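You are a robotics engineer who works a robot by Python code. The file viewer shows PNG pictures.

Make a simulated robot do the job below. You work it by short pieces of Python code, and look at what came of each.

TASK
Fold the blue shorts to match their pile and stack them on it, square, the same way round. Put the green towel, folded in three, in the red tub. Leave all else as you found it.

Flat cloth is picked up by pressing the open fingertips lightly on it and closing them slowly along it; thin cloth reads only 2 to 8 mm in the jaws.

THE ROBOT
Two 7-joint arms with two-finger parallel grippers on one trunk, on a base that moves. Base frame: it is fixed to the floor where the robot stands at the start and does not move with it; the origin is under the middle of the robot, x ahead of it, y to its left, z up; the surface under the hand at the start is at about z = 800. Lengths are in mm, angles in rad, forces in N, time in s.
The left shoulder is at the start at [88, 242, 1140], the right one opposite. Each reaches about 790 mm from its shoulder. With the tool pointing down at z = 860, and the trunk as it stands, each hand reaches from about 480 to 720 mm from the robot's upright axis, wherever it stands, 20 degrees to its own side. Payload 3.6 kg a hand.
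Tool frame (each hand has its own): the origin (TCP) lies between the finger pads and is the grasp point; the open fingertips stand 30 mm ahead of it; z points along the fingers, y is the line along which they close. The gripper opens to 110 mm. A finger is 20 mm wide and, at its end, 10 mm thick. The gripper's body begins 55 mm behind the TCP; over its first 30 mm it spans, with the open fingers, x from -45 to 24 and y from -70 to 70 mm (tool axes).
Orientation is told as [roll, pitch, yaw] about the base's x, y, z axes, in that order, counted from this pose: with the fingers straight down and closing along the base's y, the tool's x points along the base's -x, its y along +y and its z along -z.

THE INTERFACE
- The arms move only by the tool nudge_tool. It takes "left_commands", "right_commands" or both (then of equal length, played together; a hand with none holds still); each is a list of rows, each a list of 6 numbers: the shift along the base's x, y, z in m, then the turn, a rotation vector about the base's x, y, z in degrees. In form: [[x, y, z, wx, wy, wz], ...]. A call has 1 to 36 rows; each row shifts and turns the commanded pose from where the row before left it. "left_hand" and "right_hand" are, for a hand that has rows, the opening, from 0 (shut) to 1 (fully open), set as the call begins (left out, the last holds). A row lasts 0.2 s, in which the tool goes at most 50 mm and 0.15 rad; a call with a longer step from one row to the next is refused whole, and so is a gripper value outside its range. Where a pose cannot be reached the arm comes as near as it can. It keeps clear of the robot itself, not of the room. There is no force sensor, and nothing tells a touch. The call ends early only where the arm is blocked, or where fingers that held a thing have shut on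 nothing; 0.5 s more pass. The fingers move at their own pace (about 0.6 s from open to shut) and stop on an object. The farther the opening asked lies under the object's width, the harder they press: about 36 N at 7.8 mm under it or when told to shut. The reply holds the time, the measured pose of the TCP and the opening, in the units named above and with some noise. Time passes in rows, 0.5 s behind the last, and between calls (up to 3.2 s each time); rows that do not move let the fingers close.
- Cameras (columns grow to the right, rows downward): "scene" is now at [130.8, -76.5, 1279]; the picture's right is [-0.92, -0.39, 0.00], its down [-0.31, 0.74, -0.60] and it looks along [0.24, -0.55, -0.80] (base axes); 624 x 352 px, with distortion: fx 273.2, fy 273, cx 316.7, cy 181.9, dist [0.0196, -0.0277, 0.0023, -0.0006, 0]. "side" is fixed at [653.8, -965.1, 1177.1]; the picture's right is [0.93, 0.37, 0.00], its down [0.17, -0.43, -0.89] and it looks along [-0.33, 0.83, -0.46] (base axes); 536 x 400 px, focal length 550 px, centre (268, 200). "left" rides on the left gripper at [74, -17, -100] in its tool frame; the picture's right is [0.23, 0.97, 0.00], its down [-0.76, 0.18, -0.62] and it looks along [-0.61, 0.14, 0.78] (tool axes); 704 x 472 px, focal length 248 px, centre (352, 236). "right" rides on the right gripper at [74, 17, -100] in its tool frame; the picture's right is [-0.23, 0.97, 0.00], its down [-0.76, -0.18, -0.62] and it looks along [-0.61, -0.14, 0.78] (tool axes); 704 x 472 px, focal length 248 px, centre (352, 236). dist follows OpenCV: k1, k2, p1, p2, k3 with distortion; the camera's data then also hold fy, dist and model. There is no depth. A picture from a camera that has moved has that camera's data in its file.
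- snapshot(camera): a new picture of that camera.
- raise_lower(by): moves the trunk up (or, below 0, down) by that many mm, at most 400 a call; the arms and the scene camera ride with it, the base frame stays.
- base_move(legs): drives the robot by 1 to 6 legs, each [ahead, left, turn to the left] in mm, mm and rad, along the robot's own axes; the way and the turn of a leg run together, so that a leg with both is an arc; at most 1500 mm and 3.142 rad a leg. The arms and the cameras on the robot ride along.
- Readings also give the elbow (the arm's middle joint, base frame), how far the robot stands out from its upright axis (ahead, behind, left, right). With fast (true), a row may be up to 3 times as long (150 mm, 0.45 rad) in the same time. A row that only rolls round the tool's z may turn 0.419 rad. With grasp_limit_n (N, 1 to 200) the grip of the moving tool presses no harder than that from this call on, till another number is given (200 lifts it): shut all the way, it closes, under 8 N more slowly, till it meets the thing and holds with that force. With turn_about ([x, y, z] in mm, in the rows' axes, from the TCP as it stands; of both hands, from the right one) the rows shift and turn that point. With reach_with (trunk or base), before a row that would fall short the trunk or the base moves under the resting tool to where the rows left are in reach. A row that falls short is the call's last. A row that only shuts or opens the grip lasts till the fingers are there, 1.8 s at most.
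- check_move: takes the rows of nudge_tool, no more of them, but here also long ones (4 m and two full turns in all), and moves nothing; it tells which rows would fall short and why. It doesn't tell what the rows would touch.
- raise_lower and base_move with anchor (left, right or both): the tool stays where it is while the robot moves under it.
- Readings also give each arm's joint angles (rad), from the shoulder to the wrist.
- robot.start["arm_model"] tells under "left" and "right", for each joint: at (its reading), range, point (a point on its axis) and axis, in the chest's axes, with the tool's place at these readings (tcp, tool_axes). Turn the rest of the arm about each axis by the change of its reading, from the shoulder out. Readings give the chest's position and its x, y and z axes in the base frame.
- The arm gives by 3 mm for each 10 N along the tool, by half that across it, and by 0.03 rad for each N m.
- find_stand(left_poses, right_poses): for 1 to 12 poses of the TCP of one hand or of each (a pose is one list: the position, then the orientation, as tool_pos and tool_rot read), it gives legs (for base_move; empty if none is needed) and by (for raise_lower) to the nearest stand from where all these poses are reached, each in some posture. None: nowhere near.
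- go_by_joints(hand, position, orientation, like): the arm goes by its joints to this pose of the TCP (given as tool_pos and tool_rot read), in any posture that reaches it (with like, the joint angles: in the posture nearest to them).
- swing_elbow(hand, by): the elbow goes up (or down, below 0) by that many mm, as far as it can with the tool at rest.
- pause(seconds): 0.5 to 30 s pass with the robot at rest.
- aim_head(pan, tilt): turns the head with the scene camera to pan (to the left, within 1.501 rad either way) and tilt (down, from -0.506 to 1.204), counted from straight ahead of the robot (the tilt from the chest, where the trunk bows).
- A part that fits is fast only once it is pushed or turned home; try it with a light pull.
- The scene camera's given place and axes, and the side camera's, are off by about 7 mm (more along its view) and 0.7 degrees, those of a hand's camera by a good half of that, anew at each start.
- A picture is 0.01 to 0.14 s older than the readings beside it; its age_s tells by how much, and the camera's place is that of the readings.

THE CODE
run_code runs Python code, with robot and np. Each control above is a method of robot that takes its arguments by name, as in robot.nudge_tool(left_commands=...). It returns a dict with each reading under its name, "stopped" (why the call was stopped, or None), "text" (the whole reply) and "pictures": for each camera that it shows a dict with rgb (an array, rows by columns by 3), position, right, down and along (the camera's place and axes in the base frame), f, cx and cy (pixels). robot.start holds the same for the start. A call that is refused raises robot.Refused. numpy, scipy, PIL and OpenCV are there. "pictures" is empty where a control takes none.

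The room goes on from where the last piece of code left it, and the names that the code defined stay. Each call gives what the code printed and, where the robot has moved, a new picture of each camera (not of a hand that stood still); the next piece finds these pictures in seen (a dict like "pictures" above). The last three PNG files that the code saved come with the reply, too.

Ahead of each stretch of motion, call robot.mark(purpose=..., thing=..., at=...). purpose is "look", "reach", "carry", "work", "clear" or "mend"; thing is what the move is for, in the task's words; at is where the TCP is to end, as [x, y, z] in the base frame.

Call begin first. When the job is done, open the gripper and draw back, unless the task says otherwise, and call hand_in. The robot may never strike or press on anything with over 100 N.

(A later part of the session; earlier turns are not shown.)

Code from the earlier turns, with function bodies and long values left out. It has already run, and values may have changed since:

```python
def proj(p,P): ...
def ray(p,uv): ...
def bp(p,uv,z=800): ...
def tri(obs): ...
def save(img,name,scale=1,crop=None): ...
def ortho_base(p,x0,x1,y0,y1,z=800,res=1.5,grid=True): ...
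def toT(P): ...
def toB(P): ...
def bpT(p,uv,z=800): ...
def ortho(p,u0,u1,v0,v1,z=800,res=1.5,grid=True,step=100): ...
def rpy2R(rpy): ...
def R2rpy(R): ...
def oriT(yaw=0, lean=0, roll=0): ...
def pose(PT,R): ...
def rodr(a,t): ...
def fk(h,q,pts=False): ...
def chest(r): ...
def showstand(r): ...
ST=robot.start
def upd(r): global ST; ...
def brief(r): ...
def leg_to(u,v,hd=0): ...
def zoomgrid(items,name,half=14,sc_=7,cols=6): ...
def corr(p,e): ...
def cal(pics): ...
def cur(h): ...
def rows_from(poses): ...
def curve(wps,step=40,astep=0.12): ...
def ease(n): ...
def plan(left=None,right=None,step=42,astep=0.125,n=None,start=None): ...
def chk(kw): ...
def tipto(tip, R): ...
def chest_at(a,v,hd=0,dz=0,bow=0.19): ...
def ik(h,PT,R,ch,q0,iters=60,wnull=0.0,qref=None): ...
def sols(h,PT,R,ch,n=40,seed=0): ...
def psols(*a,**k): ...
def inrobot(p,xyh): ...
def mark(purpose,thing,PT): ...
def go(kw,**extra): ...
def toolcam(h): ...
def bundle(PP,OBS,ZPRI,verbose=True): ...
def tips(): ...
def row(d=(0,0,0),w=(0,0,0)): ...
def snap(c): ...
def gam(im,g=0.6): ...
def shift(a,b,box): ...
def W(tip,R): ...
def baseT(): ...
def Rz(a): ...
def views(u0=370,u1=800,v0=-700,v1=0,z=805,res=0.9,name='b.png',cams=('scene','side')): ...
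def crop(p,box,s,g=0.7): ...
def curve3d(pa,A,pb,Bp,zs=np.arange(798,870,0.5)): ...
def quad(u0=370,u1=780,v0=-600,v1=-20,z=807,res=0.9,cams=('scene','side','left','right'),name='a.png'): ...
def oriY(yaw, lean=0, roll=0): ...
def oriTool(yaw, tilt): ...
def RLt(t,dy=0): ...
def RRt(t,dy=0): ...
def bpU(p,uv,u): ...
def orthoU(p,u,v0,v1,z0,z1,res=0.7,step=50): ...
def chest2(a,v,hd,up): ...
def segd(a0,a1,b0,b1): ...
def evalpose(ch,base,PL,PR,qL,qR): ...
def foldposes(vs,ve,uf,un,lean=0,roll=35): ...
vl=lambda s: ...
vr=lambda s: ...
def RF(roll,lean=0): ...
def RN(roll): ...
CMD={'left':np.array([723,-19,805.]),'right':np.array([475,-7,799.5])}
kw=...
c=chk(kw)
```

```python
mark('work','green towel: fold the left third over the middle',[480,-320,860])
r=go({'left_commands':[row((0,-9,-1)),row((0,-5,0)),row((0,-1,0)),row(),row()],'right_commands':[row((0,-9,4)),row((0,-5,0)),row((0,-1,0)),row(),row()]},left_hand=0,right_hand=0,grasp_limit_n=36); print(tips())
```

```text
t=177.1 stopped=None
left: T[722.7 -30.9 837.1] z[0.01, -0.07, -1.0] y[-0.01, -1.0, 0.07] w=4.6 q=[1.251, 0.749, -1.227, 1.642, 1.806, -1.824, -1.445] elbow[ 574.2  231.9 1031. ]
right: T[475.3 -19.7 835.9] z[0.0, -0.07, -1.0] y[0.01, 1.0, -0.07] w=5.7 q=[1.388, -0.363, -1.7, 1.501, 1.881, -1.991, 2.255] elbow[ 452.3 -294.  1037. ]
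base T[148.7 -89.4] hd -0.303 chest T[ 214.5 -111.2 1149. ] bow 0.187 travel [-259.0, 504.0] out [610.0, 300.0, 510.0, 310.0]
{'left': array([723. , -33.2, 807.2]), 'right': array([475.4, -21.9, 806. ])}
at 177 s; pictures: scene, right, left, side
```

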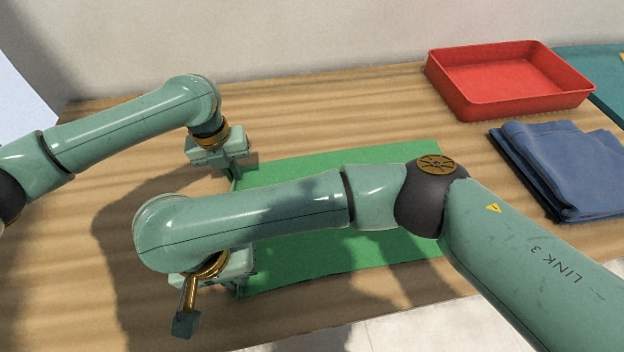

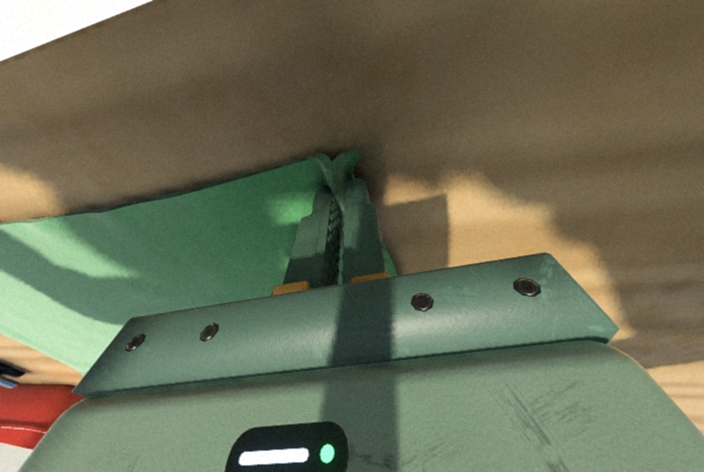

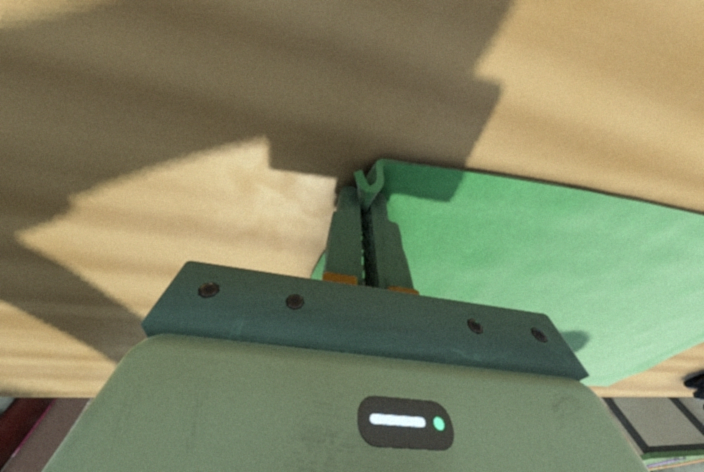

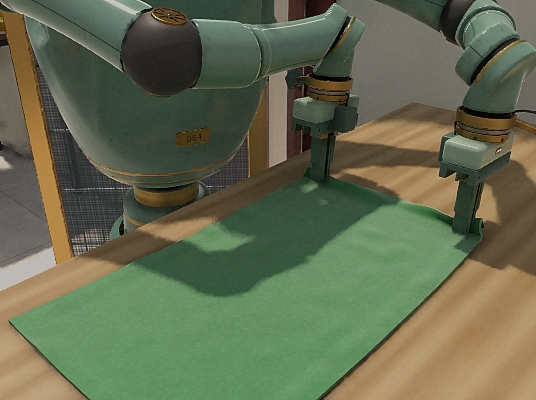

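```python
uf,un=723,475
kw=plan(left=[W([uf,-45,845],RF(0)),W([uf,-72,888],RF(8))],right=[W([un,-34,847],RN(0)),W([un,-61,890],RN(8))],step=28)
c=chk(kw)
if 'short' not in c['text']:
    r=go(kw)
    r=robot.base_move(legs=[leg_to(149,-238,-0.3)]); brief(r); print(tips())
    kw=plan(left=[W([uf,-245,862],RF(25)),W([uf,-265,836],RF(40))],right=[W([un,-236,860],RN(25)),W([un,-256,834],RN(40))],step=25)
    c=chk(kw)
    if 'short' not in c['text']:
        r=go(kw); print(tips()); C=quad(400,800,-560,-60,z=810,res=0.8)
```

```text
5 rows: every row is in reach
t=179.1 stopped=None
left: T[723.3 -77.2 913.8] z[-0.01, 0.14, -0.99] y[0.0, -0.99, -0.14] w=4.3 q=[1.564, 0.546, -1.417, 1.532, 2.135, -2.187, -1.103] elbow[ 611.9  161.8 1091.1]
right: T[475.3 -65.7 915.3] z[-0.0, 0.14, -0.99] y[-0.01, 0.99, 0.14] w=4.6 q=[1.485, -0.103, -1.503, 1.857, 1.965, -1.95, 2.258] elbow[ 463.6 -378.6 1059.8]
base T[148.8 -89.5] hd -0.303 chest T[ 216.2 -111.6 1148.2] bow 0.189 travel [-259.0, 504.0] out [640.0, 300.0, 450.0, 300.0]
t=180.8 stopped=None
left: T[ 724.2 -223.5  913. ] z[-0.01, 0.14, -0.99] y[0.0, -0.99, -0.14] w=4.3 q=[1.564, 0.546, -1.417, 1.532, 2.133, -2.187, -1.105] elbow[ 611.9   15.4 1090.9]
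right: T[ 476.3 -212.8  915.3] z[-0.01, 0.14, -0.99] y[-0.01, 0.99, 0.14] w=4.6 q=[1.485, -0.101, -1.503, 1.857, 1.963, -1.948, 2.257] elbow[ 465.5 -525.  1060. ]
base T[ 152.1 -238.7] hd -0.302 chest T[ 217.2 -259.4 1148.1] bow 0.190 travel [-258.0, 505.0] out [640.0, 320.0, 450.0, 300.0]
{'left': array([ 723.9, -219.2,  883.3]), 'right': array([ 476.1, -208.7,  885.6])}
6 rows: every row is in reach
t=182.7 stopped=None
left: T[ 722.8 -283.7  859.6] z[0.0, 0.64, -0.77] y[-0.0, -0.77, -0.64] w=4.1 q=[1.581, -0.037, -1.787, 0.812, 2.306, -2.515, -0.995] elbow[ 585.7 -161.6 1081. ]
right: T[ 475.3 -275.4  856.5] z[0.01, 0.64, -0.77] y[-0.0, 0.77, 0.64] w=4.3 q=[0.913, 0.37, -1.204, 2.08, 1.578, -1.504, 1.578] elbow[ 335.6 -640.5  924.1]
base T[ 152.1 -238.7] hd -0.302 chest T[ 217.1 -258.7 1148.3] bow 0.189 travel [-258.0, 505.0] out [670.0, 320.0, 300.0, 400.0]
{'left': array([ 722.8, -264.5,  836.5]), 'right': array([ 475.4, -256.2,  833.5])}
at 183 s; pictures: scene, right, left, side, a.png
```

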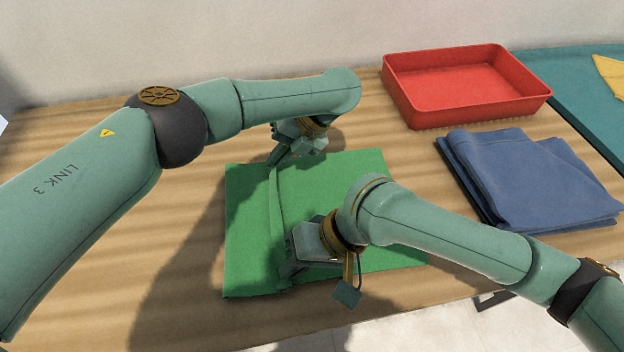

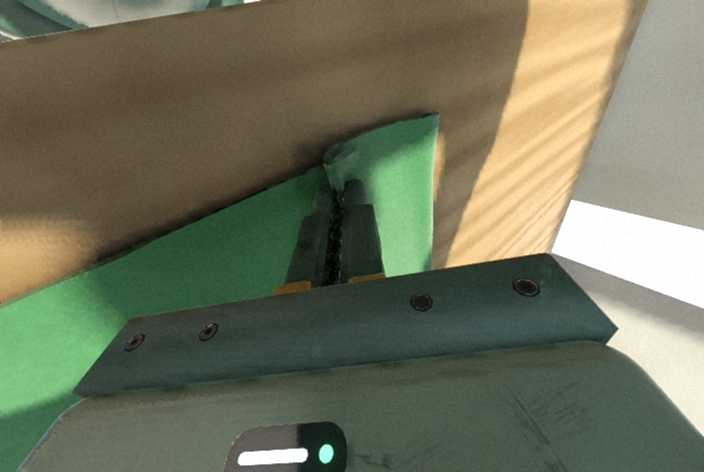

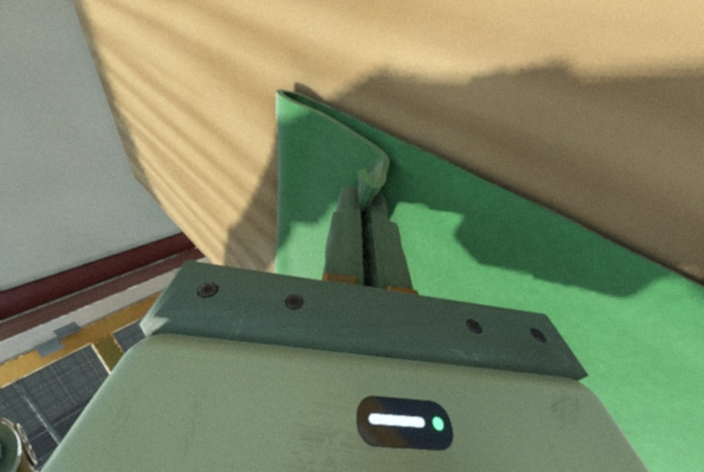

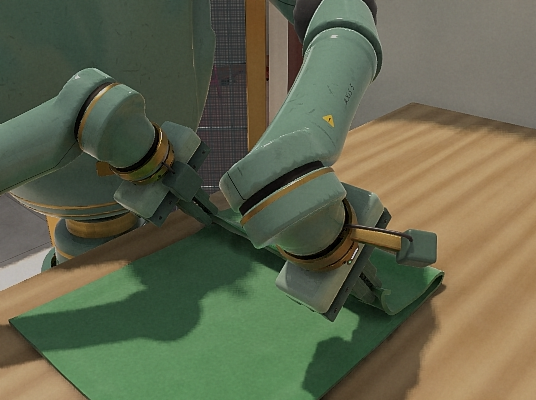

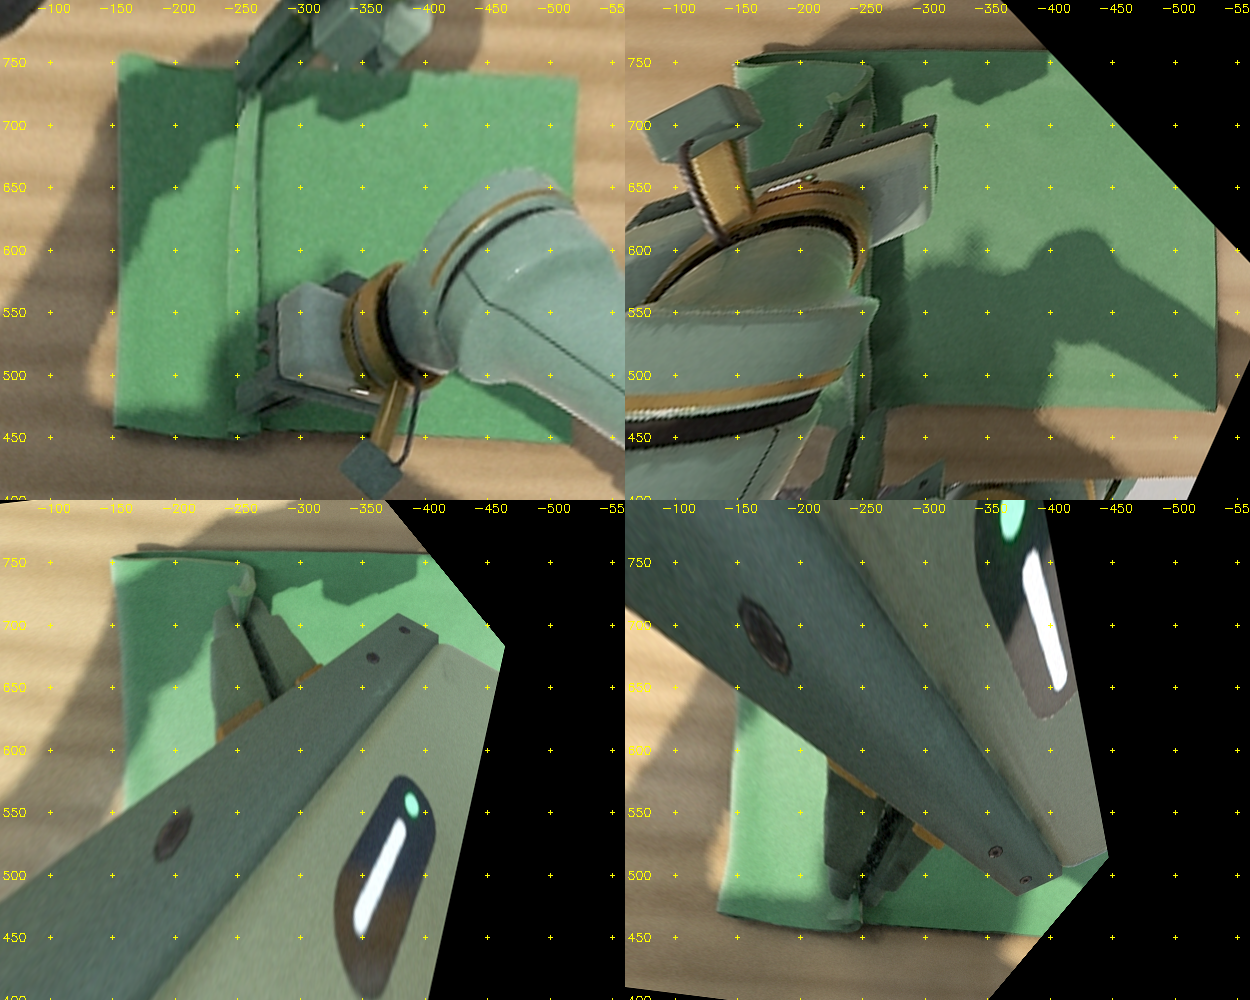

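```python
mark('clear','green towel',[480,-300,900])
kw=plan(left=[W([uf,-282,832],RF(36)),W([uf,-318,830],RF(24)),W([uf,-325,862],RF(14)),W([uf,-180,885],RF(-4))],right=[W([un,-274,830],RN(36)),W([un,-310,828],RN(24)),W([un,-317,860],RN(14)),W([un+3,-172,883],RN(-4))],step=30)
c=chk(kw)
if 'short' not in c['text']:
    r=go(kw,left_hand=0.25,right_hand=0.25); print(tips()); C=quad(400,800,-560,-60,z=810,res=0.8)
```

```text
11 rows: every row is in reach
t=185.4 stopped=None
left: T[ 723.5 -177.5  914.2] z[-0.0, -0.06, -1.0] y[-0.0, -1.0, 0.06] w=27.0 q=[1.463, 0.784, -1.288, 1.705, 2.04, -1.965, -1.314] elbow[ 587.8   89.  1080. ]
right: T[ 477.2 -169.3  913.7] z[-0.01, -0.07, -1.0] y[0.0, 1.0, -0.07] w=27.3 q=[1.6, -0.363, -1.6, 1.58, 2.124, -2.051, 2.335] elbow[ 470.2 -445.5 1096.9]
base T[ 152.1 -238.8] hd -0.302 chest T[ 216.9 -258.9 1148.5] bow 0.189 travel [-258.0, 505.0] out [620.0, 320.0, 520.0, 310.0]
{'left': array([ 723.4, -179.4,  884.3]), 'right': array([ 477. , -171.3,  883.8])}
at 185 s; pictures: scene, right, left, side, a.png
```

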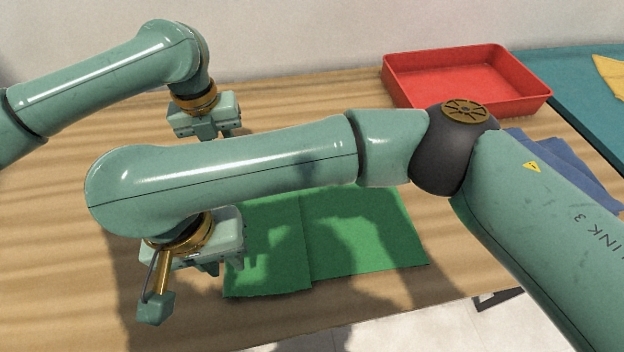

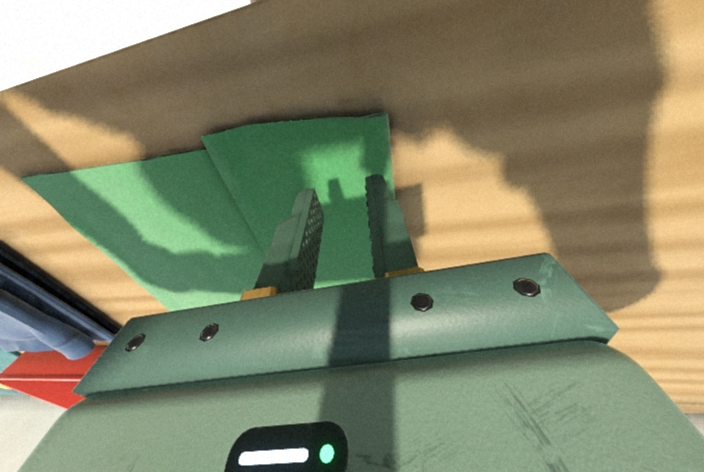

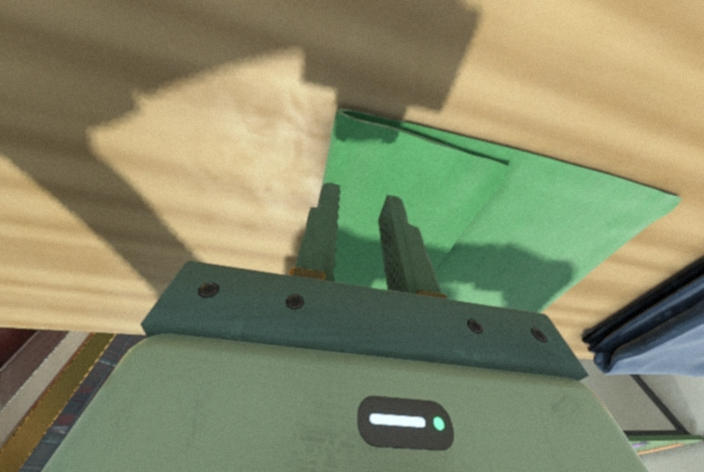

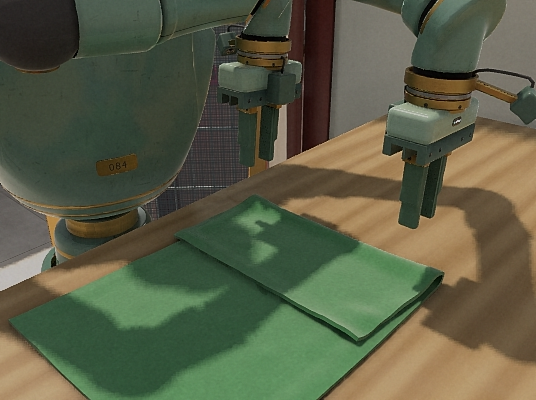

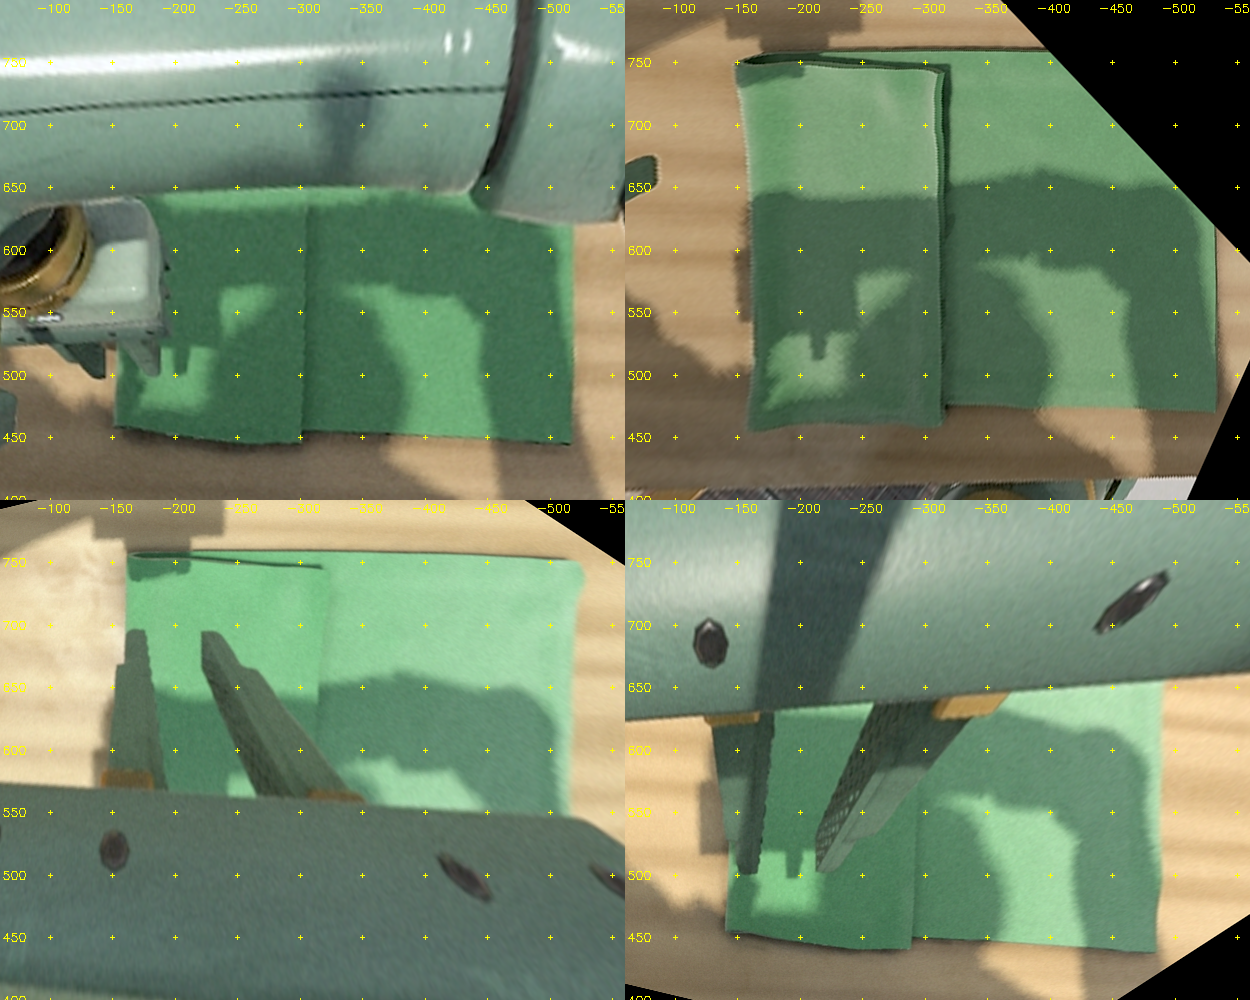

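```python
mark('reach','green towel, folded edge',[480,-160,836])
uf,un=724,480
CMD={'left':np.array([uf,-179,805.5]),'right':np.array([un,-160,805.])}
kw=plan(left=[W(CMD['left']+[0,0,30],RF(-6)),W(CMD['left'],RF(-6))],right=[W(CMD['right']+[0,-1,30],RN(-6)),W(CMD['right'],RN(-6))],step=25)
c=chk(kw)
if 'short' not in c['text']:
    r=go(kw,left_hand=50/110,right_hand=50/110); t=tips(); print({h:t[h]-CMD[h] for h in t})
```

```text
5 rows: every row is in reach
t=186.8 stopped=None
left: T[ 723.4 -176.7  837.5] z[0.0, -0.11, -0.99] y[-0.0, -0.99, 0.11] w=50.0 q=[1.269, 0.773, -1.251, 1.653, 1.812, -1.765, -1.475] elbow[ 572.6   92.  1036.1]
right: T[ 479.8 -156.8  837. ] z[0.0, -0.1, -1.0] y[-0.0, 1.0, -0.1] w=50.2 q=[1.306, -0.407, -1.639, 1.428, 1.876, -2.14, 2.276] elbow[ 443.4 -424.5 1019.9]
base T[ 152.1 -238.8] hd -0.302 chest T[ 216.  -258.8 1148.4] bow 0.188 travel [-258.0, 505.0] out [610.0, 320.0, 510.0, 310.0]
{'left': array([-0.4, -0.9,  2.2]), 'right': array([-0.1,  0.2,  2.1])}
at 187 s; pictures: scene, right, left, side
```

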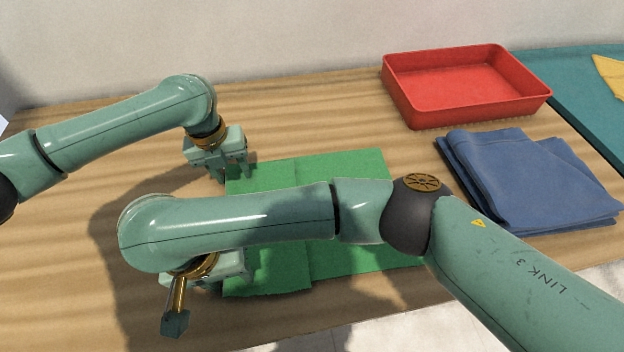

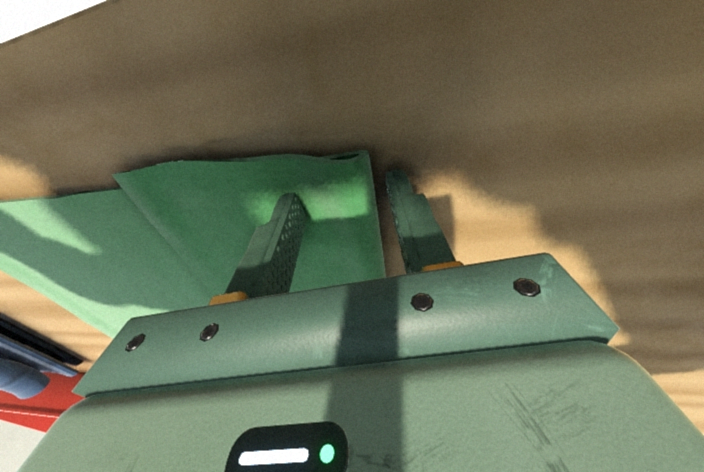

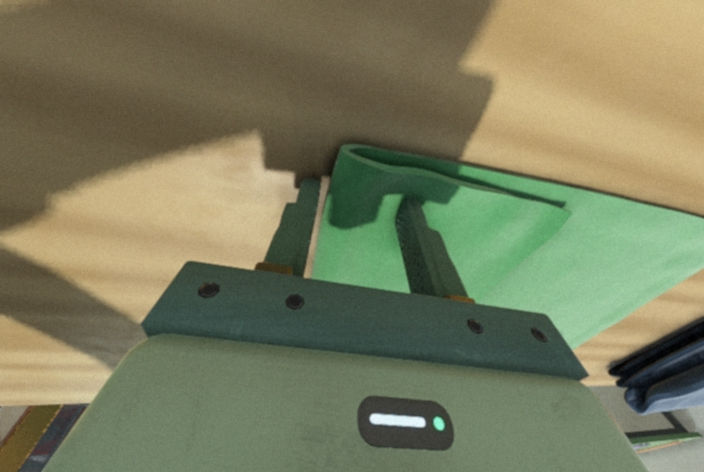

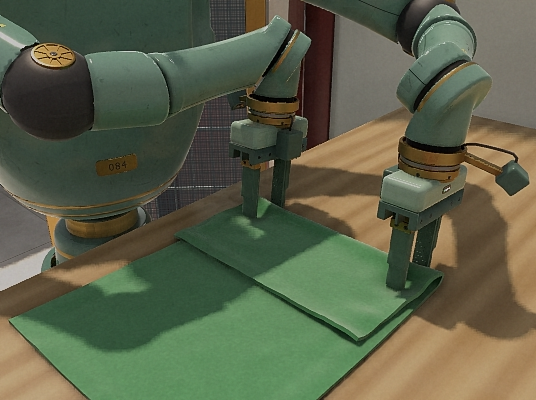

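```python
mark('work','green towel: fold the doubled part over the last third',[480,-470,860])
r=go({'left_commands':[row((0,-10,0)),row((0,-6,0)),row((0,-2,0)),row(),row()],'right_commands':[row((0,-10,0)),row((0,-6,0)),row((0,-2,0)),row(),row()]},left_hand=0,right_hand=0,grasp_limit_n=36); print(tips())
if min(ST['left_grip_width'],ST['right_grip_width'])>4:
    kw=plan(left=[W([uf,-222,852],RF(-2)),W([uf,-280,905],RF(5)),W([uf+2,-340,942],RF(12))],right=[W([un,-205,851],RN(-2)),W([un,-264,903],RN(5)),W([un+2,-326,940],RN(12))],step=30)
    c=chk(kw)
    if 'short' not in c['text']:
        r=go(kw); print(tips())
```

```text
t=187.9 stopped=None
left: T[ 723.4 -193.1  838.9] z[-0.0, -0.11, -0.99] y[-0.0, -0.99, 0.11] w=8.4 q=[1.283, 0.728, -1.258, 1.625, 1.82, -1.775, -1.454] elbow[ 579.    78.1 1034.1]
right: T[ 479.7 -173.3  837.1] z[0.01, -0.1, -0.99] y[-0.0, 0.99, -0.1] w=6.5 q=[1.323, -0.351, -1.644, 1.499, 1.888, -2.138, 2.293] elbow[ 447.6 -442.1 1020. ]
base T[ 152.1 -238.7] hd -0.302 chest T[ 216.3 -258.2 1148. ] bow 0.188 travel [-258.0, 505.0] out [620.0, 320.0, 500.0, 310.0]
{'left': array([ 723.4, -196.4,  809.1]), 'right': array([ 480. , -176.3,  807.3])}
9 rows: every row is in reach
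t=190.2 stopped=None
left: T[ 725.4 -347.6  968.3] z[-0.0, 0.21, -0.98] y[0.01, -0.98, -0.21] w=7.8 q=[1.751, 0.099, -1.515, 1.051, 2.302, -2.288, -1.059] elbow[ 606.8 -123.7 1139.9]
right: T[ 483.3 -334.8  967.7] z[0.0, 0.2, -0.98] y[0.0, 0.98, 0.2] w=5.9 q=[1.457, 0.291, -1.257, 2.136, 2.175, -2.108, 2.206] elbow[ 428.4 -643.3 1058.9]
base T[ 152.1 -238.7] hd -0.302 chest T[ 217.  -258.5 1147.9] bow 0.189 travel [-258.0, 505.0] out [680.0, 320.0, 310.0, 380.0]
{'left': array([ 725.3, -341.3,  939. ]), 'right': array([ 483.4, -328.6,  938.3])}
at 190 s; pictures: scene, right, left, side
```

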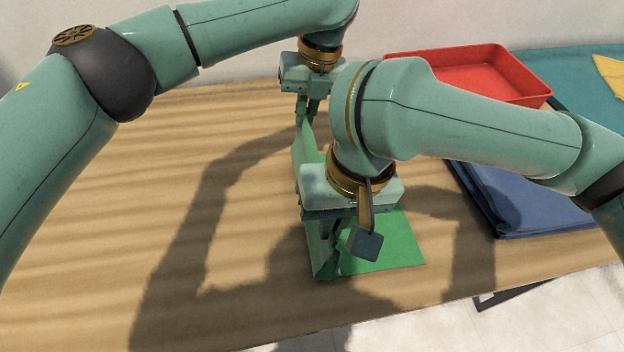

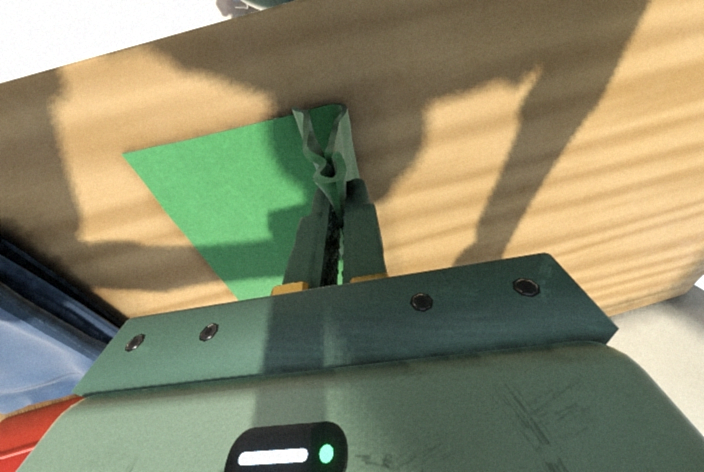

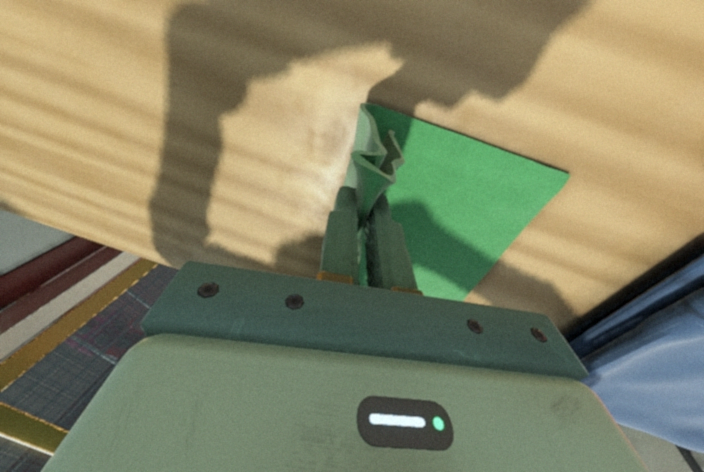

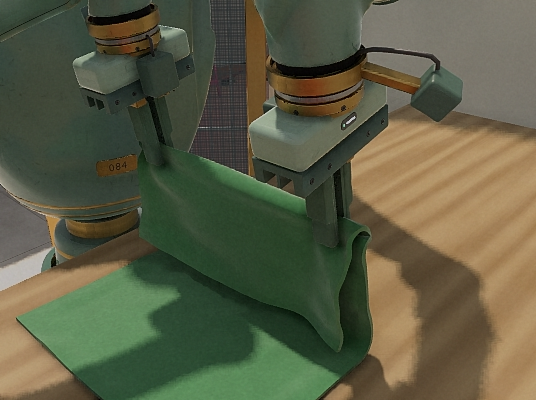

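```python
r=robot.base_move(legs=[leg_to(152,-405,-0.3)],anchor='both'); brief(r); print(tips())
kw=plan(left=[W([uf+2,-395,892],RF(24,4)),W([uf+2,-440,858],RF(33,8)),W([uf+2,-468,842],RF(38,10))],right=[W([un+2,-382,890],RN(24)),W([un+2,-427,856],RN(33)),W([un+2,-455,840],RN(38))],step=26)
c=chk(kw)
if 'short' not in c['text']:
    r=go(kw); print(tips()); C=quad(400,800,-660,-260,z=812,res=0.7)
```

```text
t=196.3 stopped=None
left: T[ 726.  -348.6  967.8] z[-0.0, 0.21, -0.98] y[0.0, -0.98, -0.21] w=7.8 q=[1.738, 0.642, -1.515, 1.604, 2.321, -2.283, -1.059] elbow[ 609.6 -122.9 1139. ]
right: T[ 482.7 -334.6  966.1] z[-0.0, 0.2, -0.98] y[0.0, 0.98, 0.2] w=5.9 q=[1.485, -0.236, -1.361, 1.747, 2.033, -2.063, 2.318] elbow[ 468.3 -650.7 1069.1]
base T[ 153.8 -405.4] hd -0.303 chest T[ 216.9 -425.2 1149.1] bow 0.188 travel [-259.0, 504.0] out [630.0, 320.0, 470.0, 300.0]
{'left': array([ 726. , -342.4,  938.4]), 'right': array([ 482.7, -328.5,  936.7])}
8 rows: every row is in reach
t=198.7 stopped=None
left: T[ 719. -487.  865.] z[0.17, 0.61, -0.77] y[0.0, -0.79, -0.62] w=7.8 q=[1.59, -0.098, -1.789, 0.859, 2.136, -2.424, -1.009] elbow[ 578.2 -345.8 1084.9]
right: T[ 482.5 -473.7  863.8] z[0.01, 0.61, -0.79] y[-0.0, 0.79, 0.61] w=5.1 q=[0.822, 0.382, -1.037, 2.098, 1.667, -1.707, 1.573] elbow[ 316.9 -806.2  911.1]
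base T[ 153.8 -405.4] hd -0.303 chest T[ 216.9 -425.3 1149.1] bow 0.188 travel [-259.0, 504.0] out [660.0, 320.0, 300.0, 410.0]
{'left': array([ 724. , -468.7,  841.8]), 'right': array([ 482.9, -455.3,  840.1])}
at 199 s; pictures: scene, right, left, side, a.png
```

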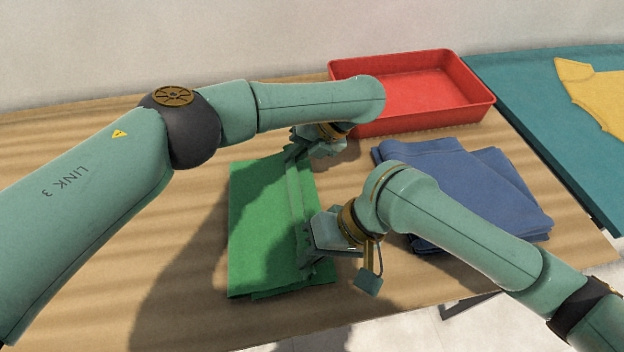

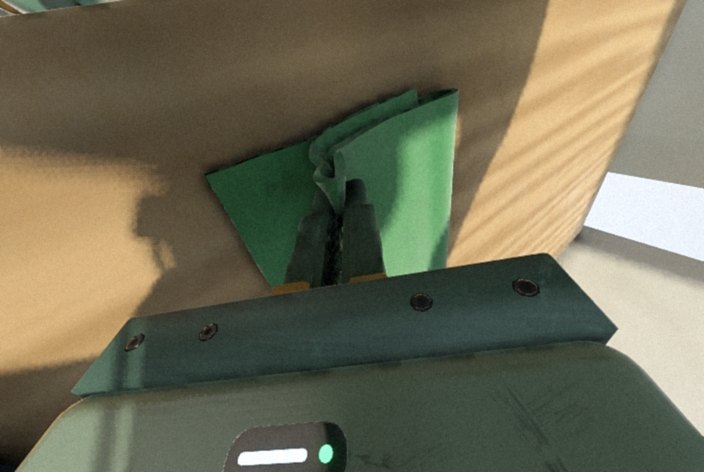

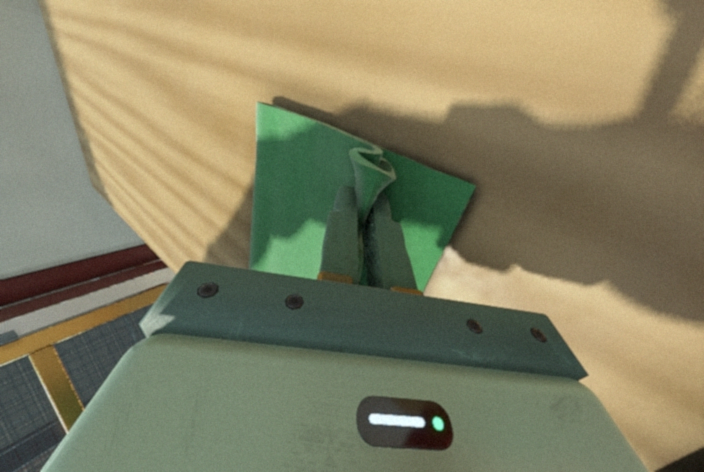

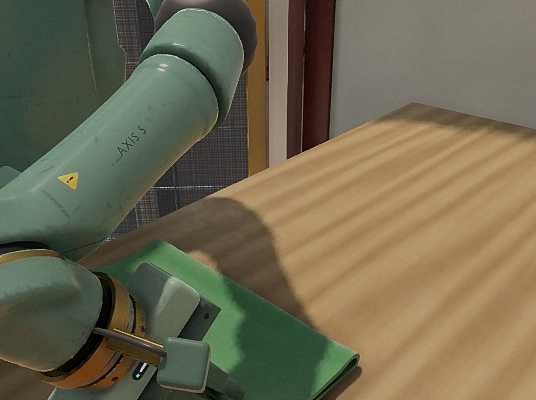

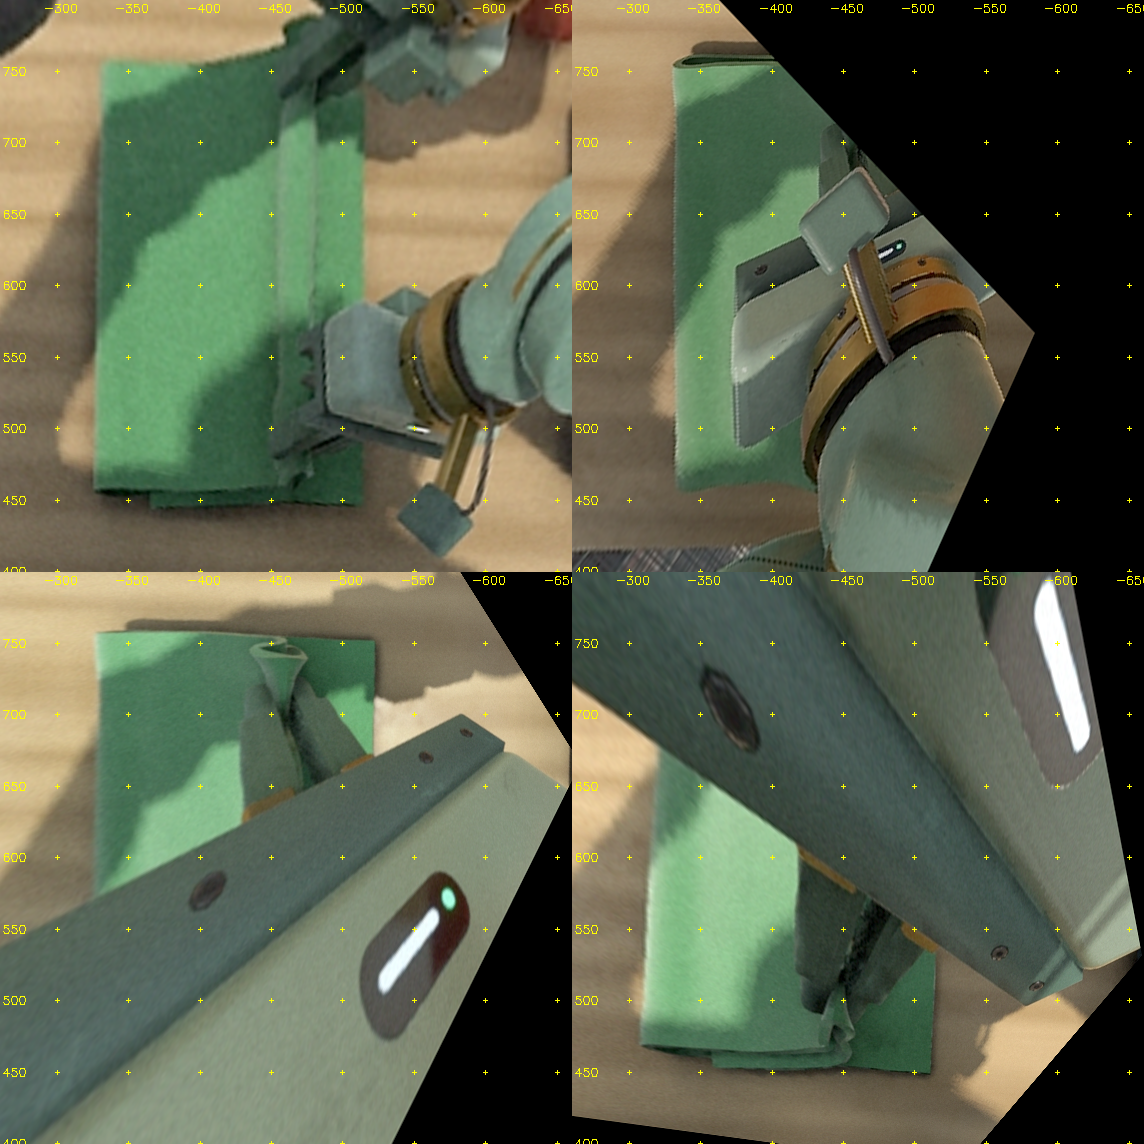

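```python
mark('clear','green towel',[480,-500,900])
kw=plan(left=[W([uf+2,-484,838],RF(33,8)),W([uf+2,-522,835],RF(20,5)),W([uf,-528,862],RF(12,2)),W([uf,-505,880],RF(8))],right=[W([un+2,-471,836],RN(33)),W([un+2,-509,833],RN(20)),W([un,-515,860],RN(12)),W([un,-492,878],RN(8))],step=26)
c=chk(kw)
if 'short' not in c['text']:
    r=go(kw,left_hand=0.28,right_hand=0.28); print(tips()); C=quad(400,800,-660,-260,z=812,res=0.7)
```

```text
7 rows: every row is in reach
t=201.3 stopped=None
left: T[ 725.5 -508.4  909.8] z[0.01, 0.14, -0.99] y[-0.0, -0.99, -0.14] w=30.8 q=[1.613, 0.169, -1.475, 1.14, 2.082, -2.103, -1.164] elbow[ 609.2 -267.7 1099.9]
right: T[ 479.6 -495.7  908.2] z[-0.01, 0.15, -0.99] y[0.0, 0.99, 0.15] w=31.3 q=[1.346, 0.264, -1.361, 2.098, 2.014, -2.103, 2.173] elbow[ 420.2 -797.7 1024.1]
base T[ 153.8 -405.4] hd -0.303 chest T[ 216.8 -425.6 1148.9] bow 0.188 travel [-259.0, 504.0] out [670.0, 320.0, 330.0, 360.0]
{'left': array([ 725.6, -504.4,  880.1]), 'right': array([ 479.2, -491.3,  878.5])}
at 201 s; pictures: scene, right, left, side, a.png
```

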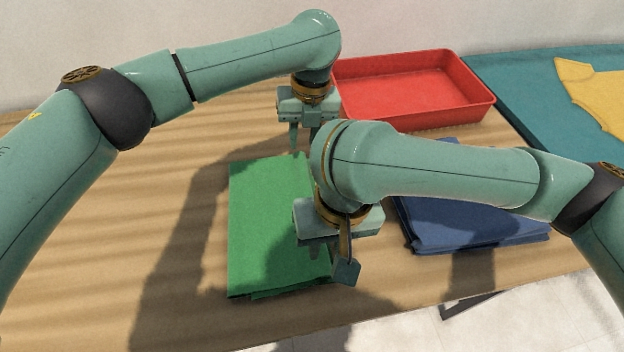

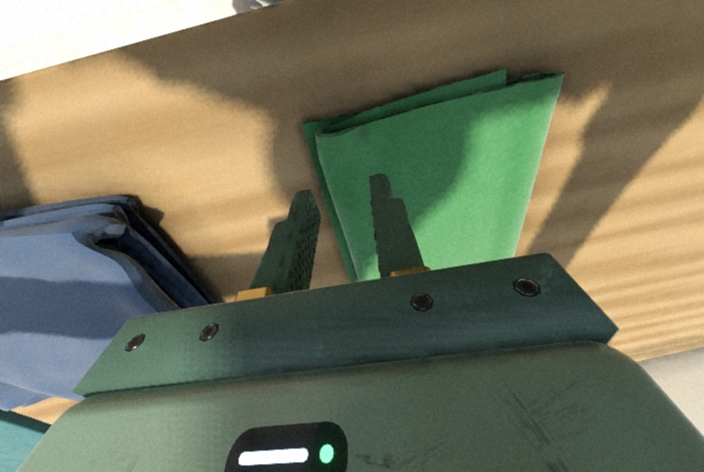

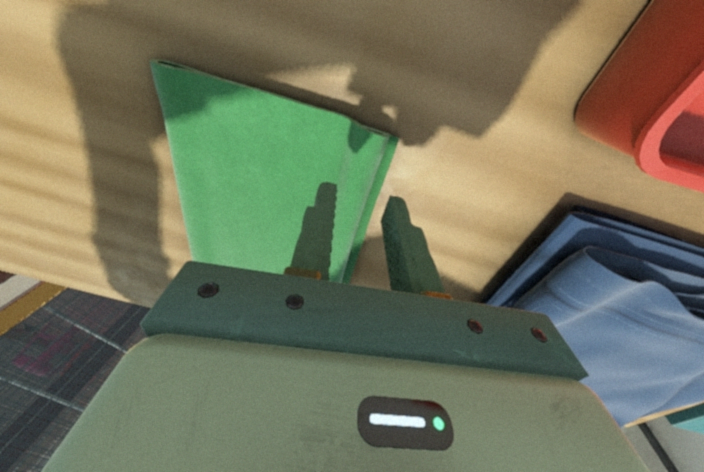

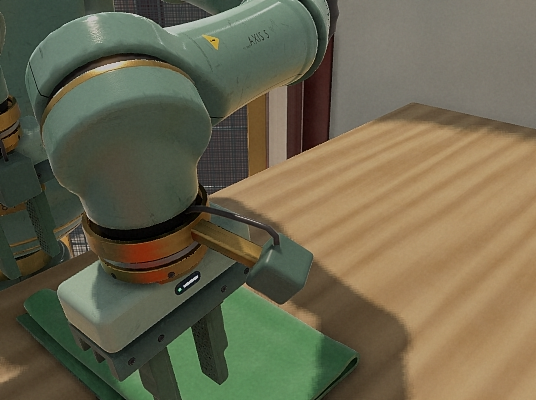

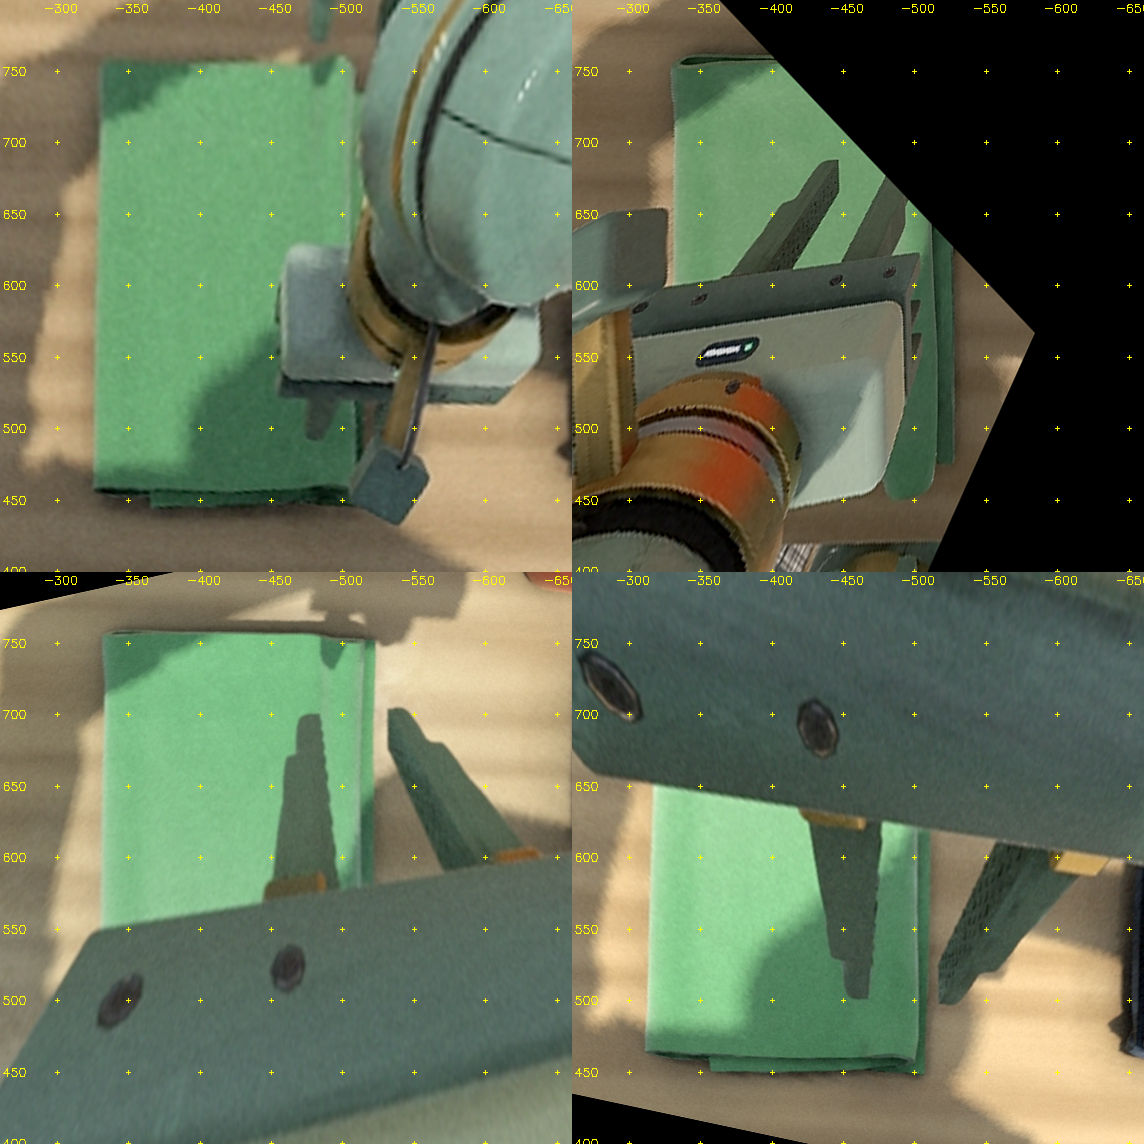

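```python
print(tips())
```

```text
{'left': array([ 725.6, -504.4,  880.1]), 'right': array([ 479.2, -491.3,  878.5])}
at 201 s; pictures: none, as the robot has not moved
```

```python
C=quad(400,800,-600,-280,z=808,res=0.7)
Ps=snap('side'); Pc=snap('scene')
save(gam(Ps['rgb'],0.8),'b.png',scale=2); save(gam(Pc['rgb'],0.8),'c.png',scale=2)
```

```text
at 201 s; pictures: a.png, b.png, c.png
```

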